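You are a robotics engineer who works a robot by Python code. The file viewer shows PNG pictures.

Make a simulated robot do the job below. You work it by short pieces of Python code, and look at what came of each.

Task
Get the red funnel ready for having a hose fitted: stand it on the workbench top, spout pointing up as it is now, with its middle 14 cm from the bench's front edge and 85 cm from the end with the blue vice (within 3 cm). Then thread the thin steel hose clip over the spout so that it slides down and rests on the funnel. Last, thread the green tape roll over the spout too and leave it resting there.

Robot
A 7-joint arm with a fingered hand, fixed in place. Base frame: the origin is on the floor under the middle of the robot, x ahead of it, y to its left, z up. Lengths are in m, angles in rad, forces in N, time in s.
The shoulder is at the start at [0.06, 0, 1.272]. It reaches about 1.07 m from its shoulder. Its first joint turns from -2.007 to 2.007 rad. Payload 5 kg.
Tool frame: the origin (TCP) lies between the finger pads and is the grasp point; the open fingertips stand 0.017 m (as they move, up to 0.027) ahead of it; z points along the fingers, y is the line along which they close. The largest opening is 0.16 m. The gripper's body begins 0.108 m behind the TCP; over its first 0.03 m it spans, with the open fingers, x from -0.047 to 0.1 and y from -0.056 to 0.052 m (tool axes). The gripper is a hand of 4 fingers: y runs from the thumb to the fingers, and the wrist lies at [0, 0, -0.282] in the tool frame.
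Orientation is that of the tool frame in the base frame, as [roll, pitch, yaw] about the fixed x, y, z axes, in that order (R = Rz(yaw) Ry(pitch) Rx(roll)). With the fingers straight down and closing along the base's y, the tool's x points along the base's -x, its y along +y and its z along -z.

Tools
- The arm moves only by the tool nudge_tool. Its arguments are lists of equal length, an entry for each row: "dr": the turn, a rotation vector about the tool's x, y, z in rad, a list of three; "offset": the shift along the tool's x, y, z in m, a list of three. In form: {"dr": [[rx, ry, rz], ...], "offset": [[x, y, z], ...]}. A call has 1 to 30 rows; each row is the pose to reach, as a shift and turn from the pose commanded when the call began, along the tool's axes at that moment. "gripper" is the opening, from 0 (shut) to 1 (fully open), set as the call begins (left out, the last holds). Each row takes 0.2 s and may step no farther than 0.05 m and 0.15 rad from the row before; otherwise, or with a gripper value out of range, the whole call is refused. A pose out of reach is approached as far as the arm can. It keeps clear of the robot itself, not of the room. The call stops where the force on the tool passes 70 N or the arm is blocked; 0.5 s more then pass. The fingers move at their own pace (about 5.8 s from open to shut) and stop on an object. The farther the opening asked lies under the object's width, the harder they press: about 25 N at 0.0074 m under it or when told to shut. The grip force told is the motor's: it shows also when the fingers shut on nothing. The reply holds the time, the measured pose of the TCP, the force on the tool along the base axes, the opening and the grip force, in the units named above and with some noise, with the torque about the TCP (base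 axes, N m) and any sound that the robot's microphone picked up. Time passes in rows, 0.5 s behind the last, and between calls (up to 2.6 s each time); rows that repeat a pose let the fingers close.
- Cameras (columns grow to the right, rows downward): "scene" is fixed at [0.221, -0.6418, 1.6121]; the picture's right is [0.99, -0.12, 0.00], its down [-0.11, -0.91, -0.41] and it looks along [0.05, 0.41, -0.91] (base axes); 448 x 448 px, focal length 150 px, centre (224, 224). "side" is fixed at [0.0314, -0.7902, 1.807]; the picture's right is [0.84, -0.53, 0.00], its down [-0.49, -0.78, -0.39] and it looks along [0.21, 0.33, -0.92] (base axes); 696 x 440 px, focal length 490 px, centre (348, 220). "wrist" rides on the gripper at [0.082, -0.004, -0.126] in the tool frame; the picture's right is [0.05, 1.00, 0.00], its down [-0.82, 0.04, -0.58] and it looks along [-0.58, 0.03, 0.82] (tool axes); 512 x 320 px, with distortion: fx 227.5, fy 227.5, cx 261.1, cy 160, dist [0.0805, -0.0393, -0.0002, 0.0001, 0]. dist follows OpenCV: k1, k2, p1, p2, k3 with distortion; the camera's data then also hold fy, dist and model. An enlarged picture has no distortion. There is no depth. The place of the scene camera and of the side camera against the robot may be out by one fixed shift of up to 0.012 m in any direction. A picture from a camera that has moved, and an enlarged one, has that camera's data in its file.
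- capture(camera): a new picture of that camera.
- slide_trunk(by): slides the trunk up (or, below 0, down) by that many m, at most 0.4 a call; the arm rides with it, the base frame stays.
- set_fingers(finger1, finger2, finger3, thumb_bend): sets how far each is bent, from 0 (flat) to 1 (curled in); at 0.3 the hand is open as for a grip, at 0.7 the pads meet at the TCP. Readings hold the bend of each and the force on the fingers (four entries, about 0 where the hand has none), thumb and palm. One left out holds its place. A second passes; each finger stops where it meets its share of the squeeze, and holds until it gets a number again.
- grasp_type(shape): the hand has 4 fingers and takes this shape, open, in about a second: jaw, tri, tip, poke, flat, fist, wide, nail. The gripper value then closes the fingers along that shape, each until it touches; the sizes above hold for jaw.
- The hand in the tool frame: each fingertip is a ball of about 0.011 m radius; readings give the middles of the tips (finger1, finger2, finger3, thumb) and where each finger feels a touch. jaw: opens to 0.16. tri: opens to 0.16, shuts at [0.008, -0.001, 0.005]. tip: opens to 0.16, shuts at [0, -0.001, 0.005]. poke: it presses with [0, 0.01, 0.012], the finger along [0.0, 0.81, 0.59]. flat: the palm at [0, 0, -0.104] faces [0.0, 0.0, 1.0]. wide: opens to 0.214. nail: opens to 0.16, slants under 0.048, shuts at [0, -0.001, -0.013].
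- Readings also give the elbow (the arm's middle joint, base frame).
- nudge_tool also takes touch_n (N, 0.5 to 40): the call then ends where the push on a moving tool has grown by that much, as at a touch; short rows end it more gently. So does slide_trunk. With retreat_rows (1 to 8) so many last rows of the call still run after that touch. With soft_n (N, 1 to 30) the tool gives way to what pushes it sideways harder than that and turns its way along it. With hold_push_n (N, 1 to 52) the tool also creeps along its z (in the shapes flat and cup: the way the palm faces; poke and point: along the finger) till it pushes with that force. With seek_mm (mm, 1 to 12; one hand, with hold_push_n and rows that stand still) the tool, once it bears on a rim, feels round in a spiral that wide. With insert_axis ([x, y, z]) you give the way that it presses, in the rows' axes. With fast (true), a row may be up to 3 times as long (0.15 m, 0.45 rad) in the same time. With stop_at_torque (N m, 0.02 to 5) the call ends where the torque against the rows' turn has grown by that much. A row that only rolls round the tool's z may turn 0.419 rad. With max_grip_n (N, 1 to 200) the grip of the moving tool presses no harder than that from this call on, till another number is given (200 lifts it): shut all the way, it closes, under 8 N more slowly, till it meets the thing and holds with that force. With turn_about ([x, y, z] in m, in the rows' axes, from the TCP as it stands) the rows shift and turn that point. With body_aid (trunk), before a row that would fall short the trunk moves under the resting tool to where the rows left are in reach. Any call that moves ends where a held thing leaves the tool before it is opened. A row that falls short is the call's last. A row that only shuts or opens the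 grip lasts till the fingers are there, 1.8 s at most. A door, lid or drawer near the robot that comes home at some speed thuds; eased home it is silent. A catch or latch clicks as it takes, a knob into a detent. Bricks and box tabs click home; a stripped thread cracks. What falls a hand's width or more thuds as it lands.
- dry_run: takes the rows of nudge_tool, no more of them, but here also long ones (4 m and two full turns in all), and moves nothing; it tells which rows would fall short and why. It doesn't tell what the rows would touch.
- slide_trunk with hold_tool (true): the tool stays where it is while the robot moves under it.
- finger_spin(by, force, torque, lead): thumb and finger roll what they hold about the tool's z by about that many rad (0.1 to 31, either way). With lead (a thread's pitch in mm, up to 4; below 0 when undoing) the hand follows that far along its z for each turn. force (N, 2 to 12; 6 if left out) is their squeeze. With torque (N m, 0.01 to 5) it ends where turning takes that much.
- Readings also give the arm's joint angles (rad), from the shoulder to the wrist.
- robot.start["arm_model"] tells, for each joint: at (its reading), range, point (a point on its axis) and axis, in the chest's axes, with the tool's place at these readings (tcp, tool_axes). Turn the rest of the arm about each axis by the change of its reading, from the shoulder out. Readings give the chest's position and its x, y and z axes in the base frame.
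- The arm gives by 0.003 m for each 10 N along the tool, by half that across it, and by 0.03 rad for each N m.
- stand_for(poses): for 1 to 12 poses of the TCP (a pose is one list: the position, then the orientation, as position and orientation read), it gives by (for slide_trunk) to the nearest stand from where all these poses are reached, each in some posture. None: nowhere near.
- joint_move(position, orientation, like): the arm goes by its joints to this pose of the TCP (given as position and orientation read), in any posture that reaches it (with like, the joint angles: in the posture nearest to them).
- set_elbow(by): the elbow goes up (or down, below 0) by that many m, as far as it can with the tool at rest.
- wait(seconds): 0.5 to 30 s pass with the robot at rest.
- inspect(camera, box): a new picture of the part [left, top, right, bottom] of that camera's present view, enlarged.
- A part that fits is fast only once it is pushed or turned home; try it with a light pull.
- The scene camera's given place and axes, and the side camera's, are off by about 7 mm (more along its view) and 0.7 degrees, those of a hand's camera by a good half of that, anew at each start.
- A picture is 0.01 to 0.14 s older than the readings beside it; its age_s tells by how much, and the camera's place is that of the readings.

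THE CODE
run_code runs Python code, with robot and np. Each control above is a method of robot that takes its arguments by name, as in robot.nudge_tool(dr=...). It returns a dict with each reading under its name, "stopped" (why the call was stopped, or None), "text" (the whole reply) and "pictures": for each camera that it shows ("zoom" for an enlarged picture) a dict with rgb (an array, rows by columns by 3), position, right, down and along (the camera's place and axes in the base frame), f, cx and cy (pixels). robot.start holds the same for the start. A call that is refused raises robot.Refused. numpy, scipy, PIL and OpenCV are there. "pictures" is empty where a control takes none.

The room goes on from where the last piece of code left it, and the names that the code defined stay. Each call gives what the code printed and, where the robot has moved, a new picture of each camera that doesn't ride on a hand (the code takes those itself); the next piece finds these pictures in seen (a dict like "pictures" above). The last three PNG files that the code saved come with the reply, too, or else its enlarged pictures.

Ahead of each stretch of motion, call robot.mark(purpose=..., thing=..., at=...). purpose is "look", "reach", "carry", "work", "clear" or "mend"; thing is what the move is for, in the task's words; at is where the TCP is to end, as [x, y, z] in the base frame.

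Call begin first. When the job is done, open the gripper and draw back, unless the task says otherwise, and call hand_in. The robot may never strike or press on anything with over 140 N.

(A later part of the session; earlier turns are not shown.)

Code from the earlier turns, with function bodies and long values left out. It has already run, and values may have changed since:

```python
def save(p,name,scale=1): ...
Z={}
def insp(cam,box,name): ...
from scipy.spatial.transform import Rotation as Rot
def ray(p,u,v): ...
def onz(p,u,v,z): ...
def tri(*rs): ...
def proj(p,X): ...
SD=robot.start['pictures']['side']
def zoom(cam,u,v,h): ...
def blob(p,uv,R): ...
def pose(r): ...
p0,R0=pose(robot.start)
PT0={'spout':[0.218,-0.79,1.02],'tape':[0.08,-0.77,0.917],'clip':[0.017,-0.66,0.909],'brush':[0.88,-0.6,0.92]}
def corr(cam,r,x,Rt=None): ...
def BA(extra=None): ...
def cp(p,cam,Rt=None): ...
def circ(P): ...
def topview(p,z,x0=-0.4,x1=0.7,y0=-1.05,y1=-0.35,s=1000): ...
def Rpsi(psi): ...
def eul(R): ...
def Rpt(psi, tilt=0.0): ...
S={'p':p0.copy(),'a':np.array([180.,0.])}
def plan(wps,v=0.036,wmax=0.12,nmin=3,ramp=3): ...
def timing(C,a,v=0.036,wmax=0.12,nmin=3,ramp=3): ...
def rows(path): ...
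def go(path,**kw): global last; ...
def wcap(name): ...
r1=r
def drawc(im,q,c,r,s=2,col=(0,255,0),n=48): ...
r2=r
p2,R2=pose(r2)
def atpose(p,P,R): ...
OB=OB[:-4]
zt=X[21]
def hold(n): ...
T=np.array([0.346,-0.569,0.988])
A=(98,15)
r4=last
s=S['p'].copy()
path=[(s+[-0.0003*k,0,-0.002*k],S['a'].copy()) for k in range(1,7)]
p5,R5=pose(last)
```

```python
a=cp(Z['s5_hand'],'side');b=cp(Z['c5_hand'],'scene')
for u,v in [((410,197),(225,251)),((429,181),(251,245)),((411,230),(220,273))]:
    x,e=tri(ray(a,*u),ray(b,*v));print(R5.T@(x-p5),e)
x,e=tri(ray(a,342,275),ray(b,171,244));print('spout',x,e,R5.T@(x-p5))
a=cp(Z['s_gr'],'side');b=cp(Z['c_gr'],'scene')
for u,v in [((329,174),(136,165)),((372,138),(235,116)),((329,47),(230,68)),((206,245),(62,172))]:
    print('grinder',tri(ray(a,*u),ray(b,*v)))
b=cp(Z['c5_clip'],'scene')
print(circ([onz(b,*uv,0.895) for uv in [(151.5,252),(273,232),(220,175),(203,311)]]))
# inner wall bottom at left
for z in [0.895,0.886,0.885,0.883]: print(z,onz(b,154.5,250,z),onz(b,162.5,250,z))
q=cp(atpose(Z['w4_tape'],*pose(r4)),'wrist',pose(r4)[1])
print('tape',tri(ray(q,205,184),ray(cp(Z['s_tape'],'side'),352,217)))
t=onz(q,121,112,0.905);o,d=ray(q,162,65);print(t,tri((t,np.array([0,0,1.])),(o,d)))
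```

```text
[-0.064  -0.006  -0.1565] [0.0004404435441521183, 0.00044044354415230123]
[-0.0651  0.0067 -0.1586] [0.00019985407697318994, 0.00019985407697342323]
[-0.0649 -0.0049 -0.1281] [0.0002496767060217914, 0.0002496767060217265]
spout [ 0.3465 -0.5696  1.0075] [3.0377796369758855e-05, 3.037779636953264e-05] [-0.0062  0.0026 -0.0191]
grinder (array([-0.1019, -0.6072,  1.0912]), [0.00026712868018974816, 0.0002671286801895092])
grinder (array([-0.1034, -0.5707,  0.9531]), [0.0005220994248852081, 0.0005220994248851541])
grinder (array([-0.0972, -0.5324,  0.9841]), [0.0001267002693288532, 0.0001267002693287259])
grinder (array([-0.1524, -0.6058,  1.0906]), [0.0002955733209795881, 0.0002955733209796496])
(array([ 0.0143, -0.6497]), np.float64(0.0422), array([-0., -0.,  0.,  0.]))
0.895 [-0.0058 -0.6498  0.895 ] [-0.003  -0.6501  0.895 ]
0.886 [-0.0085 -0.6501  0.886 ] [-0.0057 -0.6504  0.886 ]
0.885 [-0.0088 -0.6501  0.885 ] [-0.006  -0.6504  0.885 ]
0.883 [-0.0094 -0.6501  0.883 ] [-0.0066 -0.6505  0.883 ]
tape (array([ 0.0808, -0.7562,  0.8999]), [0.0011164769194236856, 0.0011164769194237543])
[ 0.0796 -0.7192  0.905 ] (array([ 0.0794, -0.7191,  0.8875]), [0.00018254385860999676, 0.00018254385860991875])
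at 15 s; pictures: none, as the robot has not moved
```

```python
def Rpt(psi,tilt=0.,roll=0.):
    return Rpsi(psi)@Rot.from_rotvec([0,-np.radians(tilt),0]).as_matrix()@Rot.from_rotvec([np.radians(roll),0,0]).as_matrix()
def timing(C,a,v=0.036,wmax=0.12,nmin=3,ramp=3):
    ds=np.maximum(np.linalg.norm(np.diff(C,axis=0),axis=1)/v,np.linalg.norm(np.radians(np.diff(a,axis=0)),axis=1)/wmax)+1e-9
    s=np.r_[0,np.cumsum(ds)]
    N=int(min(30,max(nmin,np.ceil(s[-1])+ramp)))
    k=np.arange(N)+0.5;vel=np.minimum(1,np.minimum(k,N-k)/max(ramp,0.5));u=np.cumsum(vel)/vel.sum()*s[-1]
    return [(np.array([np.interp(x,s,C[:,j]) for j in range(3)]),np.array([np.interp(x,s,a[:,j]) for j in range(a.shape[1])])) for x in u]
S['a']=np.array([98.,15,0])
robot.mark(purpose='clear',thing='red funnel',at=[0.345,-0.569,0.987])
r=robot.grasp_type(shape='tri');print(r['text'])
W5=wcap('w5')
s=S['p'].copy();AC=(-18,0,-2)
Cp=np.array([0.014,-0.650,0.945])-Rpt(*AC)@np.array([0.008,-0.001,0])
path=plan([(s+[0,0.01,0.14],(92,12,0)),(s+[-0.08,-0.01,0.12],(60,5,0)),(Cp+[0.06,0.02,0.12],(0,0,-1)),(Cp+[0,0,0.07],AC),(Cp,AC)],v=0.036,wmax=0.13)
for p,a in path: print(p,a)
print(robot.dry_run(**rows(path))['text'])
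```

```text
t: 15.5
position: [0.3436, -0.569, 0.987]
orientation: [-3.139, 0.262, 1.713]
contact_force: [-0.3, -0.3, -1.2]
moment: [-0.01, 0.02, 0.02]
gripper_width: 0.1591
grasp_force: 0.1
shape: tri
bend: [0.29, 0.35, 0.05, 0.32]
finger forces: [0.0, 0.1, 0.0, 0.1, 0.1, 0.0]
fingertips: [[0.0295, 0.0912, 0.0064], [0.0002, 0.0805, 0.0082], [-0.0303, 0.1213, -0.0116], [-0.0007, -0.0853, 0.0068]]
joint angles: [1.075, 0.728, 0.009, 1.719, -0.36, 0.534, -1.161]
elbow: [0.1983, -0.254, 1.5358]
trunk travel left (down, up): [-0.882, 0.108]
chest position: [-0.0005, 0.0, 1.2726]
chest axes: [[1.0, 0.0, 0.0], [0.0, 1.0, 0.0001], [0.0, -0.0001, 1.0]]
[ 0.3447 -0.5686  0.993 ] [97.7291 14.871  -0.    ]
[ 0.3438 -0.5676  1.0103] [96.5913 14.4141 -0.0004]
[ 0.338  -0.5669  1.0386] [93.137  13.351  -0.0068]
[ 0.3227 -0.5686  1.0644] [86.3127 11.7329 -0.0367]
[ 0.3048 -0.5719  1.0772] [79.2601 10.3467 -0.0849]
[ 0.2857 -0.5759  1.0836] [72.1781  9.12   -0.147 ]
[ 0.2657 -0.5804  1.0863] [65.0775  8.0064 -0.2212]
[ 0.2451 -0.5853  1.0864] [57.9636  6.9815 -0.3062]
[ 0.2241 -0.5903  1.0847] [50.8395  6.0309 -0.4016]
[ 0.2026 -0.5956  1.0814] [43.7072  5.1453 -0.507 ]
[ 0.1808 -0.6011  1.0768] [36.568   4.3186 -0.6226]
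[ 0.1587 -0.6067  1.071 ] [29.4228  3.547  -0.7486]
[ 0.1363 -0.6125  1.064 ] [22.2723  2.8287 -0.8857]
[ 0.1137 -0.6185  1.0555] [15.1168  2.1635 -1.0349]
[ 0.0908 -0.6246  1.0454] [ 7.9568  1.5533 -1.1981]
[ 0.0677 -0.6308  1.0331] [ 0.7923  1.003  -1.3779]
[ 0.0444 -0.6373  1.017 ] [-6.3767  0.5233 -1.5796]
[ 0.0216 -0.6438  0.9936] [-13.3238   0.1507  -1.8071]
[ 0.0091 -0.6475  0.9679] [-17.1054   0.0148  -1.9571]
[ 0.0063 -0.6484  0.9508] [-17.9487   0.0002  -1.9973]
[ 0.0061 -0.6485  0.945 ] [-18.   0.  -2.]
every row is in reach
fingertips at the last pose, as now bent (base frame): [[0.005, -0.745, 0.942], [-0.02, -0.726, 0.938], [-0.061, -0.754, 0.961], [0.032, -0.568, 0.934]]
at 16 s; pictures: scene, side, w5.png
```

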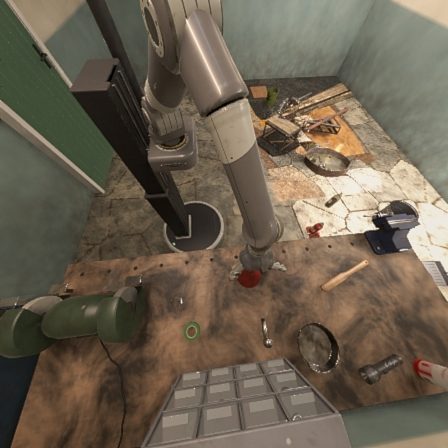

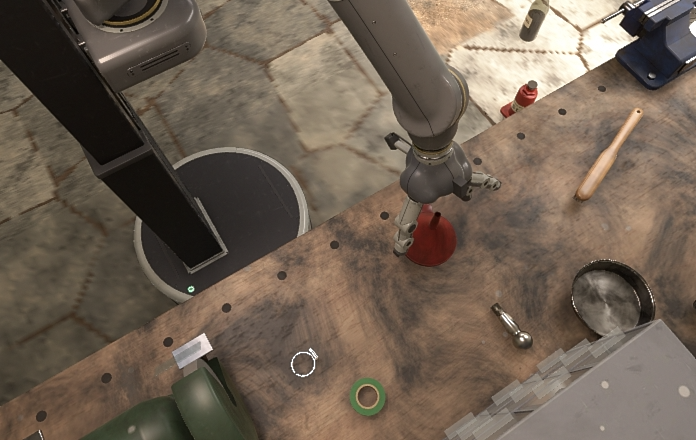

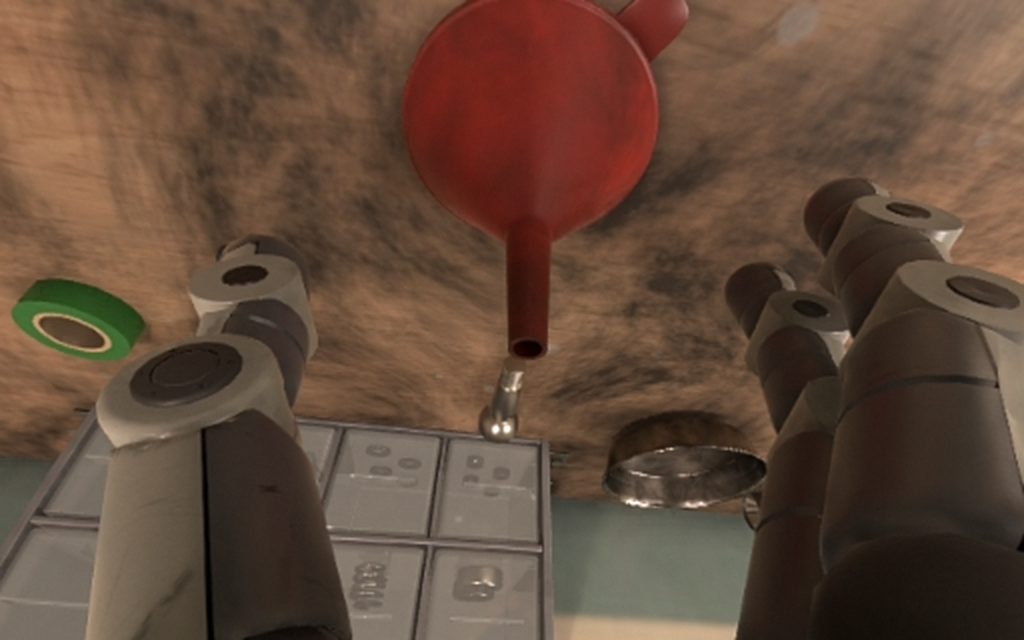

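```python
insp('wrist',[204,100,324,200],'w5_fun');r5=r
robot.mark(purpose='reach',thing='thin steel hose clip',at=[float(Cp[0]),float(Cp[1]),0.901])
r=go(path,gripper=0.39);r6=r
W6=wcap('w6')
insp('wrist',[194,60,334,180],'w6_clip')
insp('side',[380,190,480,290],'s6_fun')
```

```text
w5_fun {'position': array([ 0.3261, -0.4626,  1.0865]), 'right': array([ 0.9813,  0.192 , -0.0148]), 'down': array([ 0.1344, -0.6282,  0.7664]), 'along': array([ 0.1378, -0.7541, -0.6421]), 'f': 730.8, 'cx': 246.8, 'cy': 191.7, 'age_s': 0.034, 'rgb': (320, 512, 3)}
t: 20.1
position: [0.0046, -0.6493, 0.9442]
orientation: [3.109, 0.0, -0.312]
contact_force: [-0.4, 0.1, 0.6]
moment: [-0.02, 0.0, 0.02]
gripper_width: 0.0626
grasp_force: 0.0
shape: tri
bend: [0.54, 0.55, 0.03, 0.54]
finger forces: [0.0, 0.0, 0.0, 0.1, 0.0, 0.0]
fingertips: [[0.0301, 0.0416, 0.0066], [-0.0001, 0.0414, 0.0056], [-0.0299, 0.1221, -0.012], [-0.0006, -0.0432, 0.0034]]
joint angles: [1.417, 0.965, -0.365, 1.415, 0.162, 0.934, -0.279]
elbow: [0.0969, -0.3377, 1.4636]
joints allow a turn about the tool's z of: [4.014, -3.316]
trunk travel left (down, up): [-0.882, 0.108]
chest position: [-0.0004, -0.0002, 1.2726]
chest axes: [[1.0, 0.0, -0.0001], [0.0, 1.0, 0.0003], [0.0001, -0.0003, 1.0]]
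cmd [ 0.0061 -0.6485  0.945 ] [-18.   0.  -2.] stopped None rot err [ 0.0022 -0.0007  0.0022]
w6_clip {'position': array([ 0.0852, -0.6678,  1.0692]), 'right': array([-0.2559, -0.9661,  0.0335]), 'down': array([-0.7834,  0.2275,  0.5784]), 'along': array([-0.5664,  0.1218, -0.815 ]), 'f': 613.8, 'cx': 248.2, 'cy': 266.1, 'age_s': 0.031, 'rgb': (320, 512, 3)}
s6_fun {'position': array([ 0.0314, -0.7902,  1.807 ]), 'right': array([ 0.8449, -0.5349,  0.    ]), 'down': array([-0.4935, -0.7796, -0.3857]), 'along': array([ 0.2063,  0.3259, -0.9226]), 'f': 2157.0, 'cx': -12.8, 'cy': 132.0, 'age_s': 0.027, 'rgb': (440, 696, 3)}
at 20 s; pictures: scene, side, w6.png, w6_clip.png, s6_fun.png
```

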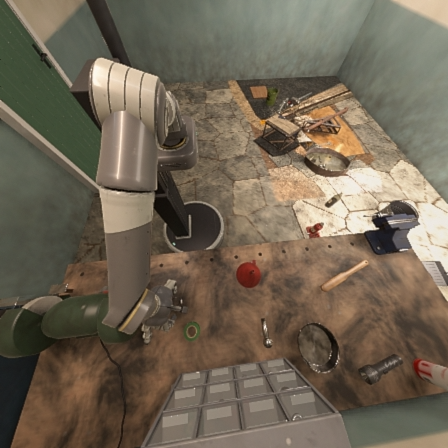

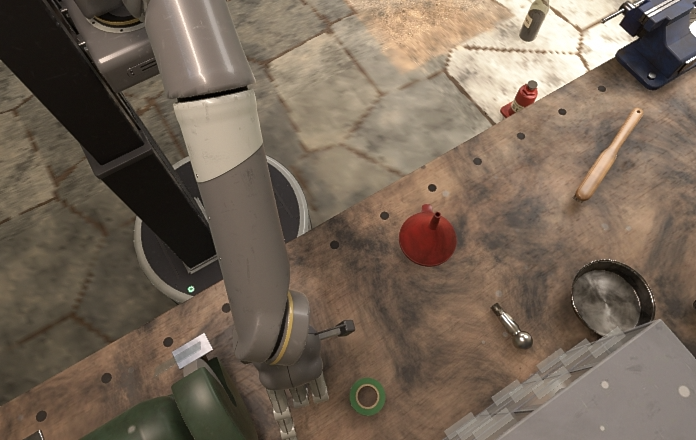

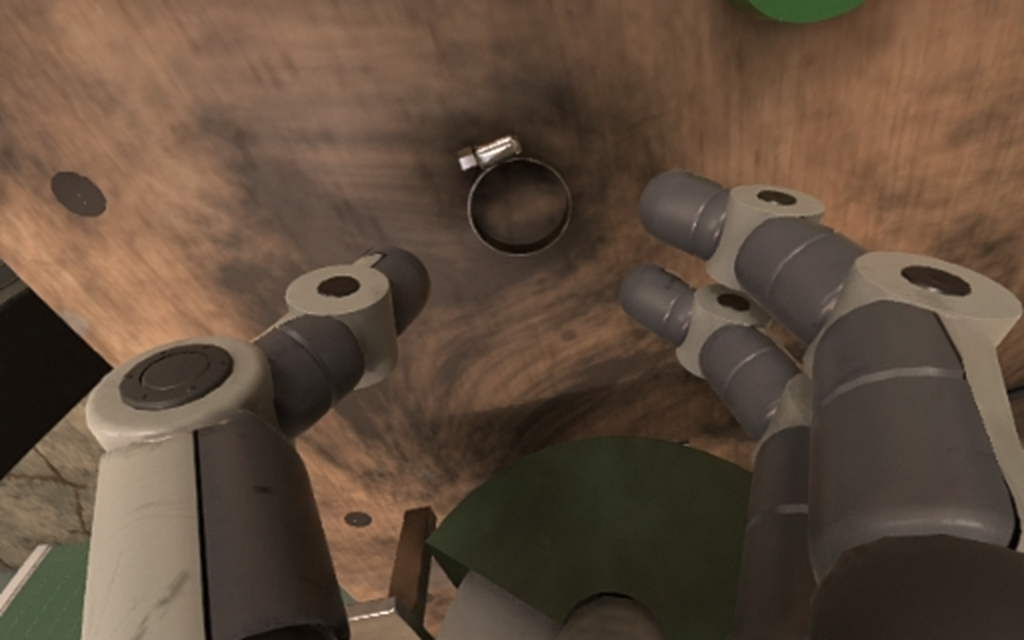

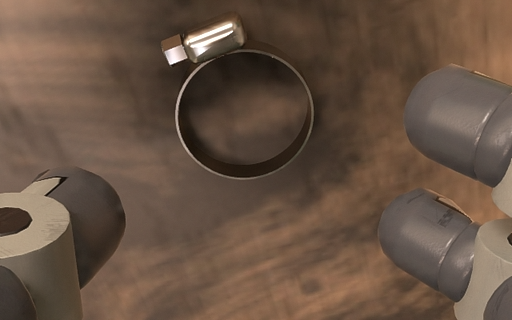

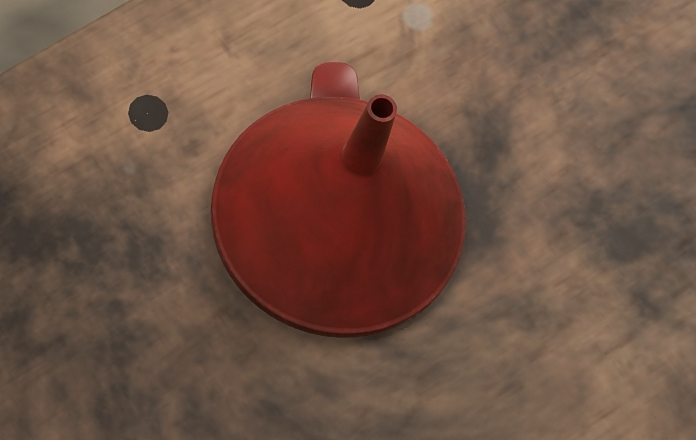

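```python
OB=OB[:-4]
def wobs(name,r,uv,key,s):
    P,R=pose(r);OB.append(('wrist',ray(atpose(Z[name],P,R),*uv),key,s,R))
def tipsw(r): P,R=pose(r);return P+np.array(r['fingertips'])@R.T
wobs('w1_fun',r1,(256,287),('p','spout'),0.004)
wobs('w2_fun',r2,(244.5,232),('p','spout'),0.005)
t2=p2+np.array([[0,0.0275,0.006],[0,-0.030,0.0036]])@R2.T
wobs('w2_fun',r2,(390,147),('k',t2[0]),0.008);wobs('w2_fun',r2,(116,128),('k',t2[1]),0.008)
t6=tipsw(r6)
for uv,i in [((455,113),0),((420,230),1),((80,211),3)]: wobs('w6_clip',r6,uv,('k',t6[i]),0.008)
wobs('w6_clip',r6,(244.8,115),('p','clip'),0.003)
wobs('w4_tape',r4,(205,184),('p','tape'),0.003)
PT0['sp2']=[0.346,-0.57,1.008]
wobs('w5_fun',r5,(256,235),('p','sp2'),0.008)
insp('scene',[228,255,268,295],'c6_fun')
OB.append(('side',ray(Z['s6_fun'],382,108),('p','sp2'),0.0006,None))
P,R=pose(r6)
for uv,i in [((78/2,194/2),4),((358/2,519/2),2)]:
    p=zoom('wrist',*uv,28);o,d=ray(W6,*uv);c,e=blob(p,proj(p,o+d)[0],90 if i==4 else 50);print(c,e,onz(cp(atpose(p,P,R),'wrist',R),*c,zt))
    OB.append(('wrist',ray(atpose(p,P,R),*c),('h',i),0.004,R))
X=BA();zt=X[21]
q=cp(atpose(Z['w6_clip'],P,R),'wrist',R)
print(proj(q,t6[[0,1,3]]))
for z in [0.890,0.893,0.896]:
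    print(z,circ([onz(q,*uv,z) for uv in [(175.5,115),(314,112),(248,48.5),(243,179.5)]]))
print('screw',[onz(q,*uv,0.889) for uv in [(161,41),(169,66),(236,12),(246,42)]])
save(Z['w5_fun'],'w5_fun.png')
```

```text
c6_fun {'position': array([ 0.221 , -0.6418,  1.6121]), 'right': array([ 0.9922, -0.1249,  0.    ]), 'down': array([-0.1139, -0.905 , -0.41  ]), 'along': array([ 0.0512,  0.4068, -0.9121]), 'f': 1681.5, 'cx': -44.8, 'cy': -347.2, 'age_s': 0.022, 'rgb': (448, 448, 3)}
[256.1468 161.1113] ((255.64682006835938, 160.61134338378906), (105.08246612548828, 175.82835388183594), 123.68956756591797) [ 0.0618 -0.4852  0.8856]
[255.3564 164.7167] ((254.85643005371094, 164.21669006347656), (44.374752044677734, 79.75666809082031), 96.1982650756836) [-0.1746 -0.4856  0.8856]
cost 18.97329764604495 
scene [-0.0009  0.0009  0.0037  0.0022 -0.0107  0.0091] 
side [-0.002   0.0055 -0.0025 -0.0041 -0.0017  0.0036] 
wrist [-0.0038 -0.0027 -0.0002 -0.0074  0.0031  0.001 ] 
shift [-0.0041  0.0093  0.0017] 
bench [ 0.8814  0.4213 -0.4843  0.1201 -0.0025] [0.0017 0.0006 0.0006 0.0003 0.0018]
spout [ 0.2184 -0.7821  1.0064] [0.0006 0.0008 0.0013]
tape [ 0.0799 -0.7588  0.8982] [0.0008 0.0008 0.0019]
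clip [ 0.0126 -0.6508  0.89  ] [0.0009 0.0006 0.0027]
brush [ 0.8875 -0.5848  0.9218] [0.0032 0.0015 0.0028]
sp2 [ 0.3449 -0.5715  1.0064] [0.0008 0.0007 0.0014]
[[447.4575 110.6601]
 [419.041  227.6318]
 [ 78.3545 219.4115]]
0.89 (array([ 0.0119, -0.6506]), np.float64(0.0422), array([ 0.0001,  0.0001, -0.0002, -0.0001]))
0.893 (array([ 0.0131, -0.6508]), np.float64(0.0415), array([ 0.0001,  0.0001, -0.0002, -0.0001]))
0.896 (array([ 0.0143, -0.651 ]), np.float64(0.0408), array([ 0.0001,  0.0001, -0.0001, -0.0001]))
screw [array([ 0.0402, -0.6334,  0.889 ]), array([ 0.0329, -0.6333,  0.889 ]), array([ 0.0421, -0.6562,  0.889 ]), array([ 0.0335, -0.6568,  0.889 ])]
at 20 s; pictures: c6_fun.png, w5_fun.png
```

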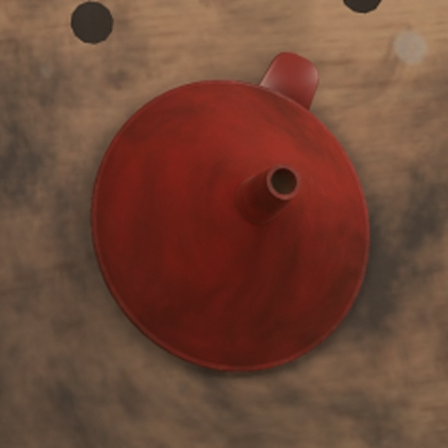

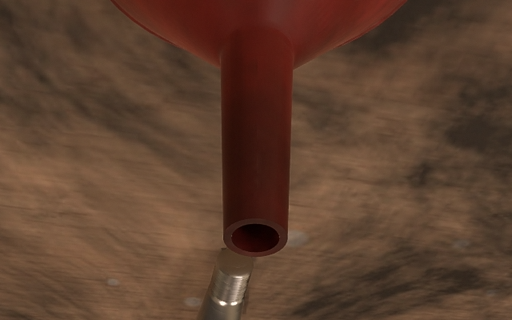

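```python
OB.append(('scene',ray(Z['c6_fun'],282.5,181),('p','sp2'),0.001,None))
G=np.array([0.0125,-0.6507,0.892])-Rpt(*AC)@np.array([0.0075,-0.001,0.005])+[0.001,0.0003,0]
print(G)
robot.mark(purpose='reach',thing='thin steel hose clip',at=[float(x) for x in G])
s=S['p'].copy();a=S['a'].copy()
zs=list(np.arange(0.940,0.9045,-0.005))+[0.902,0.900,0.8985,0.897,0.8955,0.894,0.8925,0.891]
path=[(np.r_[s[:2]+(G[:2]-s[:2])*min(1,(i+1)/5),z],a) for i,z in enumerate(zs)]
r=go(path,touch_n=2.0,gripper=0.36);r7=r
S['p'][:2]=G[:2]
W7=wcap('w7')
insp('wrist',[194,80,334,180],'w7_clip')
```

```text
[ 0.0061 -0.6489  0.897 ]
t: 23.0
position: [0.0047, -0.6508, 0.9001]
orientation: [3.109, 0.0, -0.31]
contact_force: [-0.1, -0.3, 0.5]
moment: [0.01, -0.05, 0.02]
gripper_width: 0.0579
grasp_force: 0.0
shape: tri
bend: [0.56, 0.56, 0.01, 0.55]
finger forces: [0.0, 0.0, 0.1, 0.1, 0.9, 0.0]
fingertips: [[0.0297, 0.0386, 0.0057], [-0.0003, 0.0385, 0.0058], [-0.0298, 0.1251, -0.0151], [0.0008, -0.0408, 0.0036]]
touch: [-, -, -, [-0.001, -0.0467, 0.0184]]
joint angles: [1.431, 1.044, -0.344, 1.391, 0.201, 0.869, -0.271]
elbow: [0.0982, -0.3496, 1.4375]
joints allow a turn about the tool's z of: [4.014, -3.316]
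trunk travel left (down, up): [-0.882, 0.108]
chest position: [-0.0005, -0.0001, 1.2726]
chest axes: [[1.0, 0.0, 0.0], [0.0, 1.0, 0.0002], [0.0, -0.0002, 1.0]]
stopped in row 12: the force on the tool changed by as much as was asked; the commanded pose now lies on the row's line, as far along as the tool got
cmd [ 0.0047 -0.6508  0.9001] [-18.   0.  -2.] stopped stopped in row 12: the force on the tool changed by as much as was asked; the commanded pose now lies on the row's line, as far along as the tool got rot err [ 0.0022 -0.0007  0.0042]
w7_clip {'position': array([ 0.087 , -0.6695,  1.0249]), 'right': array([-0.2561, -0.966 ,  0.0336]), 'down': array([-0.7844,  0.228 ,  0.5768]), 'along': array([-0.5648,  0.1213, -0.8162]), 'f': 733.8, 'cx': 246.7, 'cy': 255.5, 'age_s': 0.042, 'rgb': (320, 512, 3)}
at 23 s; pictures: scene, side, w7.png, w7_clip.png
```

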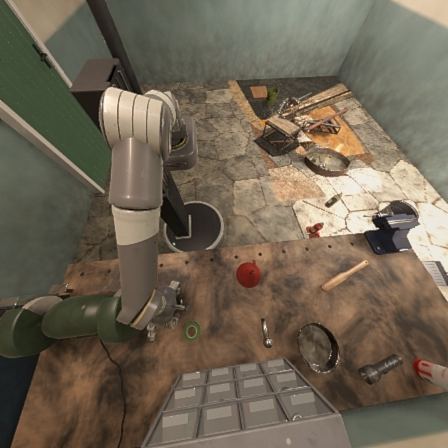

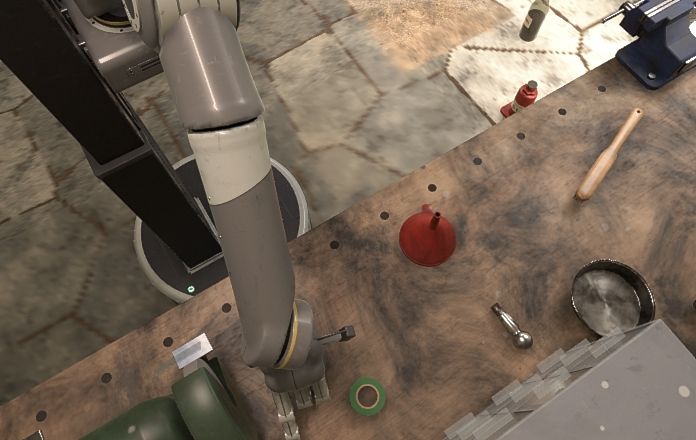

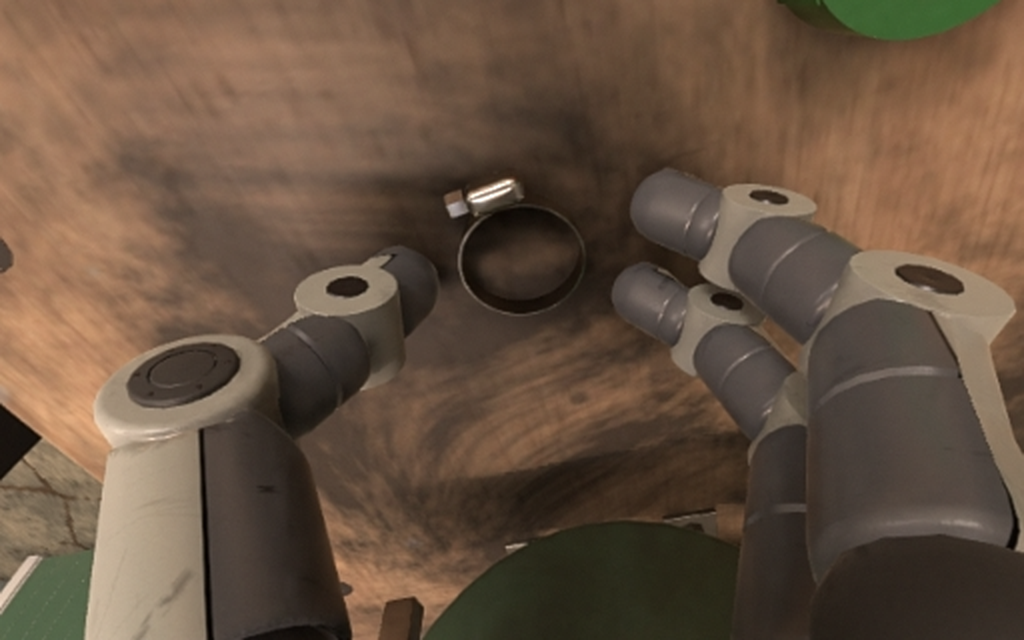

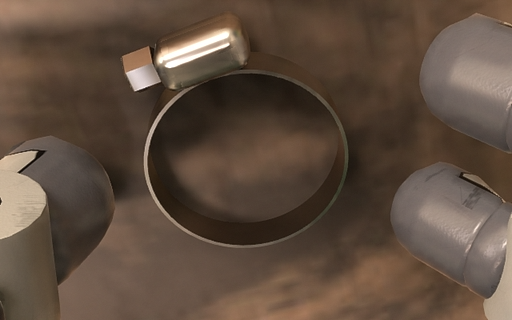

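```python
def toolcam(p): return cp(atpose(p,np.zeros(3),np.eye(3)),'wrist',np.eye(3))
P,R=pose(r7);q=cp(atpose(Z['w7_clip'],P,R),'wrist',R)
for z in [0.887,0.889,0.891,0.893]:
    c=circ([onz(q,*uv,z) for uv in [(143.5,160),(349,157),(250,69.5),(244,247.5)]]);print(z,c,R.T@(np.r_[c[0],z]-P))
print(tipsw(r7))
t=onz(q,244,243.5,0.890);print('band bottom',tri((t,np.array([0,0,1.])),ray(q,245,221.5)))
insp('scene',[155,278,200,323],'c7')
insp('wrist',[176,110,246,180],'w7_th')
insp('wrist',[295,75,385,175],'w7_f')
```

```text
0.887 (array([ 0.0092, -0.6507]), np.float64(0.0431), array([ 0.0003,  0.0003, -0.0003, -0.0003])) [ 0.0042 -0.0018  0.013 ]
0.889 (array([ 0.0102, -0.6509]), np.float64(0.0425), array([ 0.0003,  0.0003, -0.0003, -0.0003])) [ 0.0053 -0.0019  0.011 ]
0.891 (array([ 0.0113, -0.6511]), np.float64(0.0419), array([ 0.0003,  0.0003, -0.0003, -0.0003])) [ 0.0064 -0.002   0.009 ]
0.893 (array([ 0.0123, -0.6513]), np.float64(0.0412), array([ 0.0003,  0.0003, -0.0003, -0.0003])) [ 0.0074 -0.0021  0.007 ]
[[ 0.0212 -0.6968  0.8957]
 [-0.0074 -0.6875  0.8956]
 [-0.0617 -0.7603  0.9193]
 [ 0.0179 -0.6123  0.8952]]
band bottom (array([-0.0082, -0.6457,  0.8809]), [0.0002807401025194406, 0.0002807401025195391])
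c7 {'position': array([ 0.221 , -0.6418,  1.6121]), 'right': array([ 0.9922, -0.1249,  0.    ]), 'down': array([-0.1139, -0.905 , -0.41  ]), 'along': array([ 0.0512,  0.4068, -0.9121]), 'f': 1494.6, 'cx': 686.9, 'cy': -537.6, 'age_s': 0.034, 'rgb': (448, 448, 3)}
w7_th {'position': array([ 0.087 , -0.6695,  1.0249]), 'right': array([-0.2561, -0.966 ,  0.0336]), 'down': array([-0.7844,  0.228 ,  0.5768]), 'along': array([-0.5648,  0.1213, -0.8162]), 'f': 1044.2, 'cx': 483.7, 'cy': 228.3, 'age_s': 0.042, 'rgb': (320, 512, 3)}
w7_f {'position': array([ 0.087 , -0.6695,  1.0249]), 'right': array([-0.2561, -0.966 ,  0.0336]), 'down': array([-0.7844,  0.228 ,  0.5768]), 'along': array([-0.5648,  0.1213, -0.8162]), 'f': 735.6, 'cx': 5.3, 'cy': 271.4, 'age_s': 0.042, 'rgb': (320, 512, 3)}
at 23 s; pictures: c7.png, w7_th.png, w7_f.png
```

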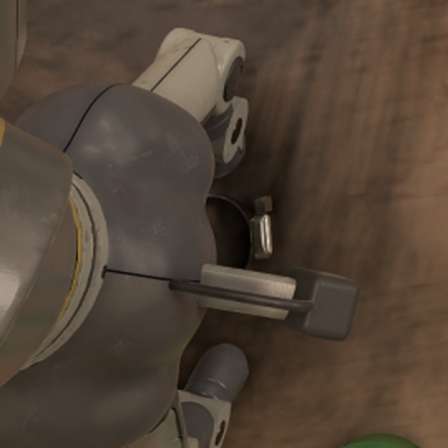

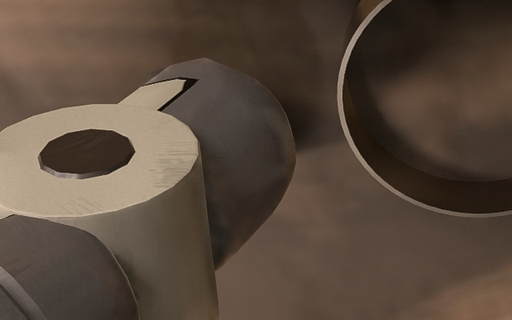

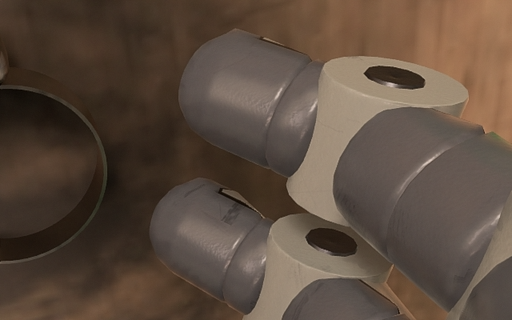

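```python
r=go(hold(6),gripper=0.0,max_grip_n=6,hold_push_n=3);r8=r
insp('wrist',[194,80,334,180],'w8_clip')
print(tipsw(r))
```

```text
t: 26.4
position: [0.0041, -0.6494, 0.8992]
orientation: [3.11, -0.001, -0.31]
contact_force: [-0.4, 1.4, 2.1]
mean force: [0.24, 0.61, 3.05]
moment: [0.0, -0.02, -0.04]
gripper_width: 0.0298
grasp_force: 5.4
shape: tri
bend: [0.67, 0.62, 0.19, 0.62]
finger forces: [1.5, 1.5, 0.1, 0.0, 4.6, 0.0]
fingertips: [[0.0302, 0.0171, 0.0056], [-0.0001, 0.0268, 0.0065], [-0.0298, 0.1051, 0.0], [0.0004, -0.0277, 0.0043]]
touch: [[0.0247, 0.0117, 0.0099], [0.0021, 0.0204, 0.0107], -, [0.0002, -0.0246, 0.0135]]
joint angles: [1.431, 1.044, -0.342, 1.393, 0.201, 0.869, -0.271]
elbow: [0.0967, -0.3511, 1.4374]
joints allow a turn about the tool's z of: [4.014, -3.316]
trunk travel left (down, up): [-0.882, 0.108]
chest position: [-0.0005, 0.0001, 1.2726]
chest axes: [[1.0, 0.0, 0.0], [0.0, 1.0, -0.0001], [0.0, 0.0001, 1.0]]
cmd [ 0.0061 -0.6489  0.9001] [-18.   0.  -2.] stopped None rot err [ 0.0028 -0.002   0.0042]
w8_clip {'position': array([ 0.0868, -0.6689,  1.0247]), 'right': array([-0.2566, -0.966 ,  0.0321]), 'down': array([-0.7841,  0.2274,  0.5774]), 'along': array([-0.5651,  0.1231, -0.8158]), 'f': 733.8, 'cx': 246.7, 'cy': 255.5, 'age_s': 0.023, 'rgb': (320, 512, 3)}
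[[ 0.0276 -0.6751  0.8942]
 [-0.0042 -0.6751  0.8935]
 [-0.0563 -0.7403  0.9025]
 [ 0.0129 -0.6233  0.894 ]]
at 26 s; pictures: scene, side, w8_clip.png
```

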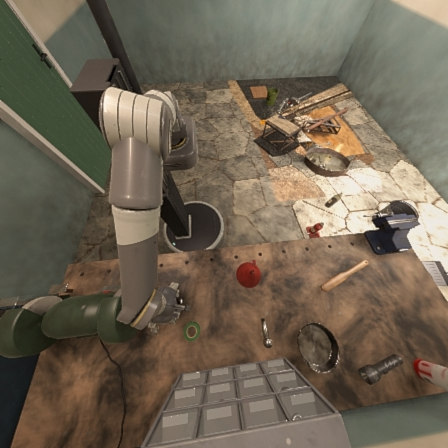

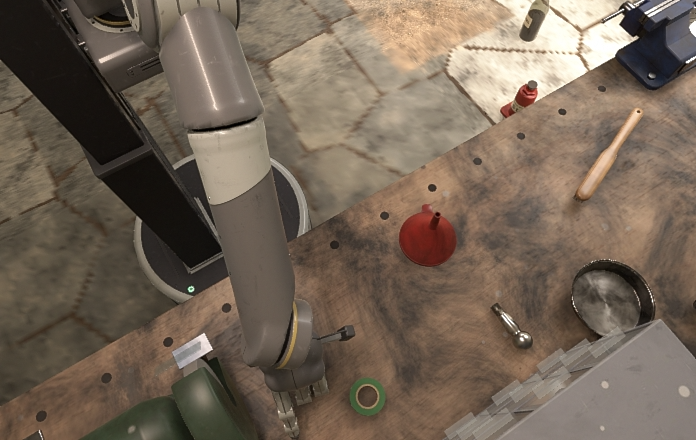

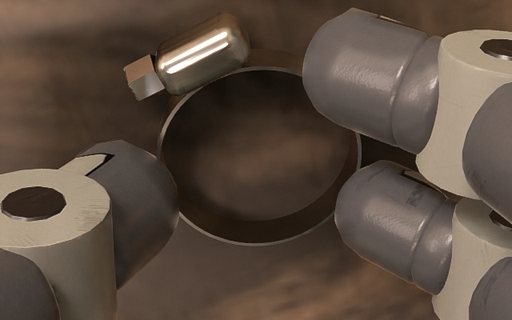

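```python
S['p']=np.array([0.0058,-0.6487,0.899])
robot.mark(purpose='carry',thing='thin steel hose clip',at=[0.34,-0.575,1.04])
s=S['p'].copy();a=S['a'].copy()
path=[(s+[0,0,z],a) for z in [0.004,0.011,0.019,0.027,0.035]]
r=go(path);r9=r
insp('wrist',[194,80,334,180],'w9_clip')
```

```text
t: 27.3
position: [0.006, -0.6487, 0.9204]
orientation: [3.107, -0.002, -0.311]
contact_force: [0.2, -0.3, 0.0]
moment: [-0.01, -0.01, 0.03]
gripper_width: 0.0173
grasp_force: 0.0
shape: tri
bend: [0.69, 0.65, 0.06, 0.65]
finger forces: [0.1, 0.0, 0.0, 0.1, 0.1, 0.1]
fingertips: [[0.0295, 0.0126, 0.0064], [-0.0005, 0.0216, 0.0061], [-0.0295, 0.1199, -0.0112], [-0.0003, -0.0235, 0.0043]]
joint angles: [1.424, 1.005, -0.353, 1.407, 0.187, 0.894, -0.274]
elbow: [0.097, -0.3449, 1.4488]
joints allow a turn about the tool's z of: [4.014, -3.316]
trunk travel left (down, up): [-0.882, 0.108]
chest position: [-0.0005, -0.0001, 1.2726]
chest axes: [[1.0, 0.0, 0.0], [0.0, 1.0, 0.0001], [0.0, -0.0001, 1.0]]
stopped in row 4: the held thing left the tool; the commanded pose is now the measured one
cmd [ 0.006  -0.6487  0.9204] [-18.   0.  -2.] stopped stopped in row 4: the held thing left the tool; the commanded pose is now the measured one rot err [-0.0003 -0.002   0.0032]
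w9_clip {'position': array([ 0.0866, -0.668 ,  1.045 ]), 'right': array([-0.2545, -0.9663,  0.0358]), 'down': array([-0.7841,  0.2279,  0.5772]), 'along': array([-0.566 ,  0.1189, -0.8158]), 'f': 733.8, 'cx': 246.7, 'cy': 255.5, 'age_s': 0.035, 'rgb': (320, 512, 3)}
at 28 s; pictures: scene, side, w9_clip.png
```

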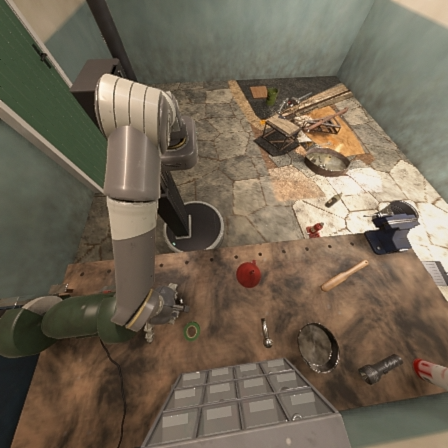

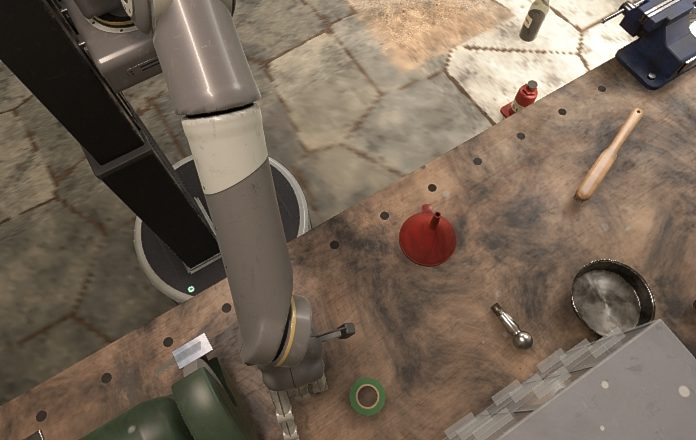

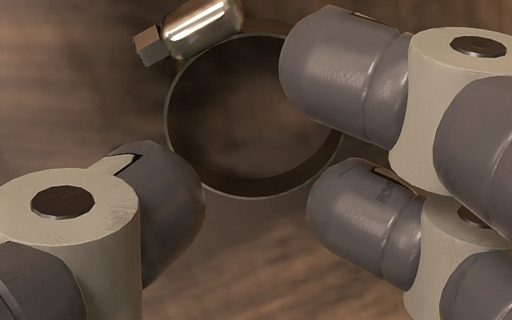

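```python
robot.mark(purpose='mend',thing='thin steel hose clip',at=[0.011,-0.653,0.88])
r=robot.grasp_type(shape='nail');print(r['text']);r10=r
W10=wcap('w10')
insp('wrist',[194,70,334,170],'w10_clip')
insp('scene',[155,278,200,323],'c10')
```

```text
t: 28.5
position: [0.0061, -0.6489, 0.9204]
orientation: [3.107, -0.002, -0.311]
contact_force: [0.6, 0.6, -0.3]
moment: [-0.01, 0.0, 0.0]
gripper_width: 0.1585
grasp_force: 0.0
shape: nail
bend: [0.09, 0.32, 0.02, 0.31]
finger forces: [0.0, 0.0, 0.0, 0.0, 0.0, 0.0]
fingertips: [[0.0296, 0.1157, -0.0073], [0.0001, 0.0847, 0.0086], [-0.0304, 0.1249, -0.0152], [0.0001, -0.0891, 0.0061]]
joint angles: [1.422, 1.007, -0.353, 1.407, 0.185, 0.895, -0.274]
elbow: [0.097, -0.3449, 1.4488]
trunk travel left (down, up): [-0.882, 0.108]
chest position: [-0.0005, -0.0002, 1.2726]
chest axes: [[1.0, 0.0, 0.0], [0.0, 1.0, 0.0002], [0.0, -0.0002, 1.0]]
w10_clip {'position': array([ 0.0866, -0.6681,  1.0449]), 'right': array([-0.2547, -0.9664,  0.0356]), 'down': array([-0.7841,  0.2279,  0.5772]), 'along': array([-0.5659,  0.1191, -0.8158]), 'f': 735.6, 'cx': 246.7, 'cy': 287.5, 'age_s': 0.024, 'rgb': (320, 512, 3)}
c10 {'position': array([ 0.221 , -0.6418,  1.6121]), 'right': array([ 0.9922, -0.1249,  0.    ]), 'down': array([-0.1139, -0.905 , -0.41  ]), 'along': array([ 0.0512,  0.4068, -0.9121]), 'f': 1494.6, 'cx': 686.9, 'cy': -537.6, 'age_s': 0.016, 'rgb': (448, 448, 3)}
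at 29 s; pictures: scene, side, w10.png, w10_clip.png, c10.png
```

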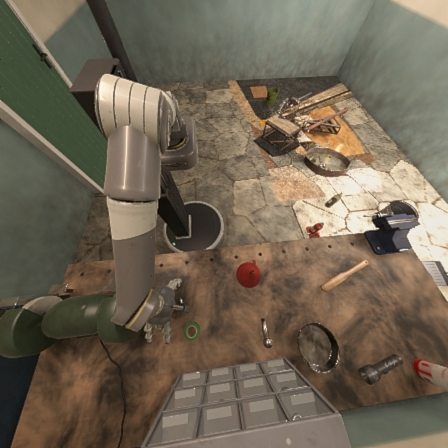

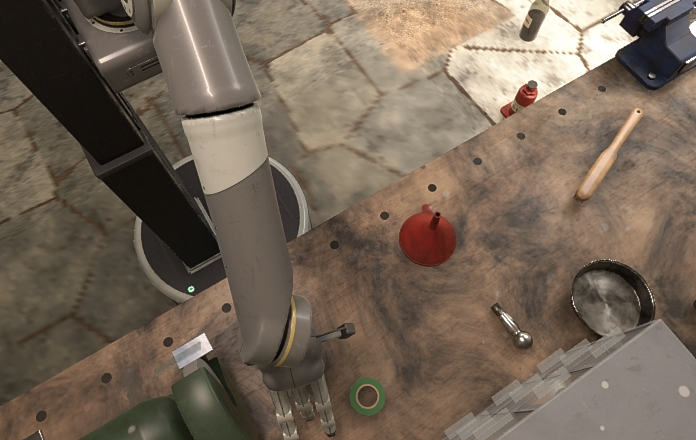

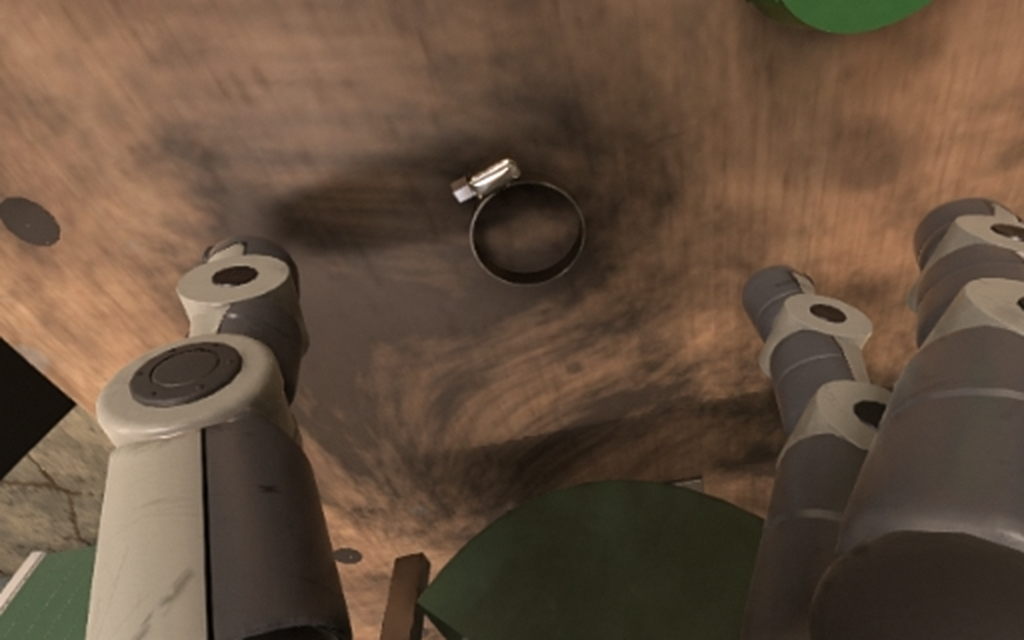

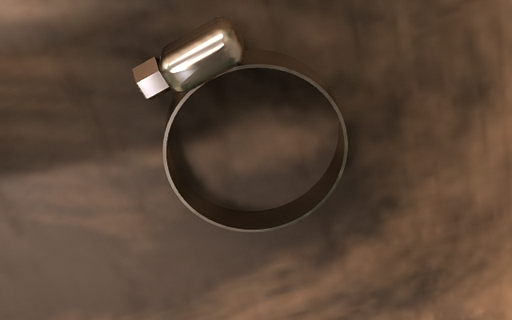

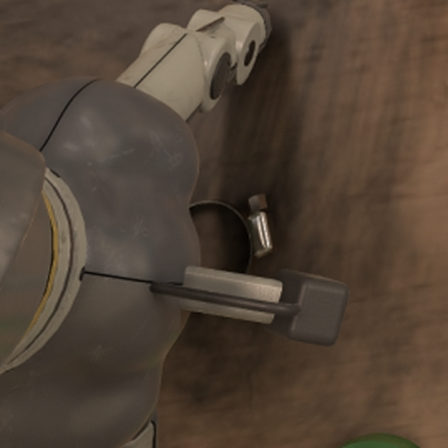

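```python
P,R=pose(r10);q=cp(atpose(Z['w10_clip'],P,R),'wrist',R)
c=circ([onz(q,*uv,0.8897) for uv in [(163,149),(348.5,146),(259,64),(253,232.5)]]);print(c)
C=c[0]
sc=[onz(q,*uv,0.886) for uv in [(131,69),(147,98),(226,17),(242,55)]]
for x in sc: d=x[:2]-C;print(x,d,np.degrees(np.arctan2(d[1],d[0])))
b=cp(Z['c10'],'scene');print(onz(b,252,245,0.8897),onz(b,209,200,0.8897))
b=cp(Z['c5_clip'],'scene');print(circ([onz(b,*uv,0.8897) for uv in [(151.5,252),(273,232),(220,175),(203,311)]]))
```

```text
(array([ 0.0115, -0.6521]), np.float64(0.0424), array([ 0.0002,  0.0002, -0.0002, -0.0002]))
[ 0.0369 -0.6305  0.886 ] [0.0254 0.0217] 40.45873471896975
[ 0.0298 -0.6317  0.886 ] [0.0182 0.0205] 48.29938261189804
[ 0.0421 -0.6535  0.886 ] [ 0.0305 -0.0014] -2.65599342810661
[ 0.0334 -0.6547  0.886 ] [ 0.0218 -0.0026] -6.799325683102448
[ 0.0326 -0.6515  0.8897] [ 0.014  -0.6318  0.8897]
(array([ 0.0124, -0.6506]), np.float64(0.0426), array([-0., -0.,  0.,  0.]))
at 29 s; pictures: none, as the robot has not moved
```

```python
S['a']=np.array([-17.85,0.,-2.])
AC=(-8,0,-1)
C=np.array([0.0117,-0.6522])
G=np.r_[C,0.912]-Rpt(*AC)@np.array([0,-0.001,0])+[0.001,0.0005,0]
s=S['p'].copy();a=S['a'].copy();N=19
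u=[(1-np.cos(np.pi*(k+1)/N))/2 for k in range(N)]
path=[(s+(G-s)*x,a+(np.array(AC)-a)*x) for x in u]
r=go(path,gripper=0.30,max_grip_n=200);r11=r
W11=wcap('w11')
insp('wrist',[184,80,344,190],'w11_clip')
insp('scene',[155,278,200,323],'c11')
```

```text
t: 32.8
position: [0.0107, -0.6532, 0.9113]
orientation: [3.126, 0.002, -0.135]
contact_force: [-0.4, -0.4, -0.6]
moment: [-0.01, 0.03, 0.0]
gripper_width: 0.0485
grasp_force: 0.2
shape: nail
bend: [0.01, 0.62, 0.02, 0.45]
finger forces: [0.1, 0.0, 0.1, 0.0, 0.0, 0.0]
fingertips: [[0.0306, 0.125, -0.0149], [0.0005, 0.0353, -0.0122], [-0.0303, 0.1229, -0.013], [-0.0004, -0.0367, -0.0139]]
joint angles: [1.447, 1.031, -0.311, 1.365, 0.131, 0.916, -0.412]
elbow: [0.0937, -0.351, 1.4426]
joints allow a turn about the tool's z of: [4.189, -3.142]
trunk travel left (down, up): [-0.882, 0.108]
chest position: [-0.0004, -0.0002, 1.2726]
chest axes: [[1.0, 0.0, 0.0], [0.0, 1.0, 0.0002], [0.0, -0.0002, 1.0]]
cmd [ 0.0126 -0.6527  0.912 ] [-8.  0. -1.] stopped None rot err [0.0021 0.0017 0.0046]
w11_clip {'position': array([ 0.0953, -0.6597,  1.0361]), 'right': array([-0.0839, -0.9964,  0.0168]), 'down': array([-0.8101,  0.078 ,  0.5811]), 'along': array([-0.5803,  0.0351, -0.8137]), 'f': 666.5, 'cx': 247.7, 'cy': 232.1, 'age_s': 0.021, 'rgb': (320, 512, 3)}
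c11 {'position': array([ 0.221 , -0.6418,  1.6121]), 'right': array([ 0.9922, -0.1249,  0.    ]), 'down': array([-0.1139, -0.905 , -0.41  ]), 'along': array([ 0.0512,  0.4068, -0.9121]), 'f': 1494.6, 'cx': 686.9, 'cy': -537.6, 'age_s': 0.046, 'rgb': (448, 448, 3)}
at 33 s; pictures: scene, side, w11.png, w11_clip.png, c11.png
```

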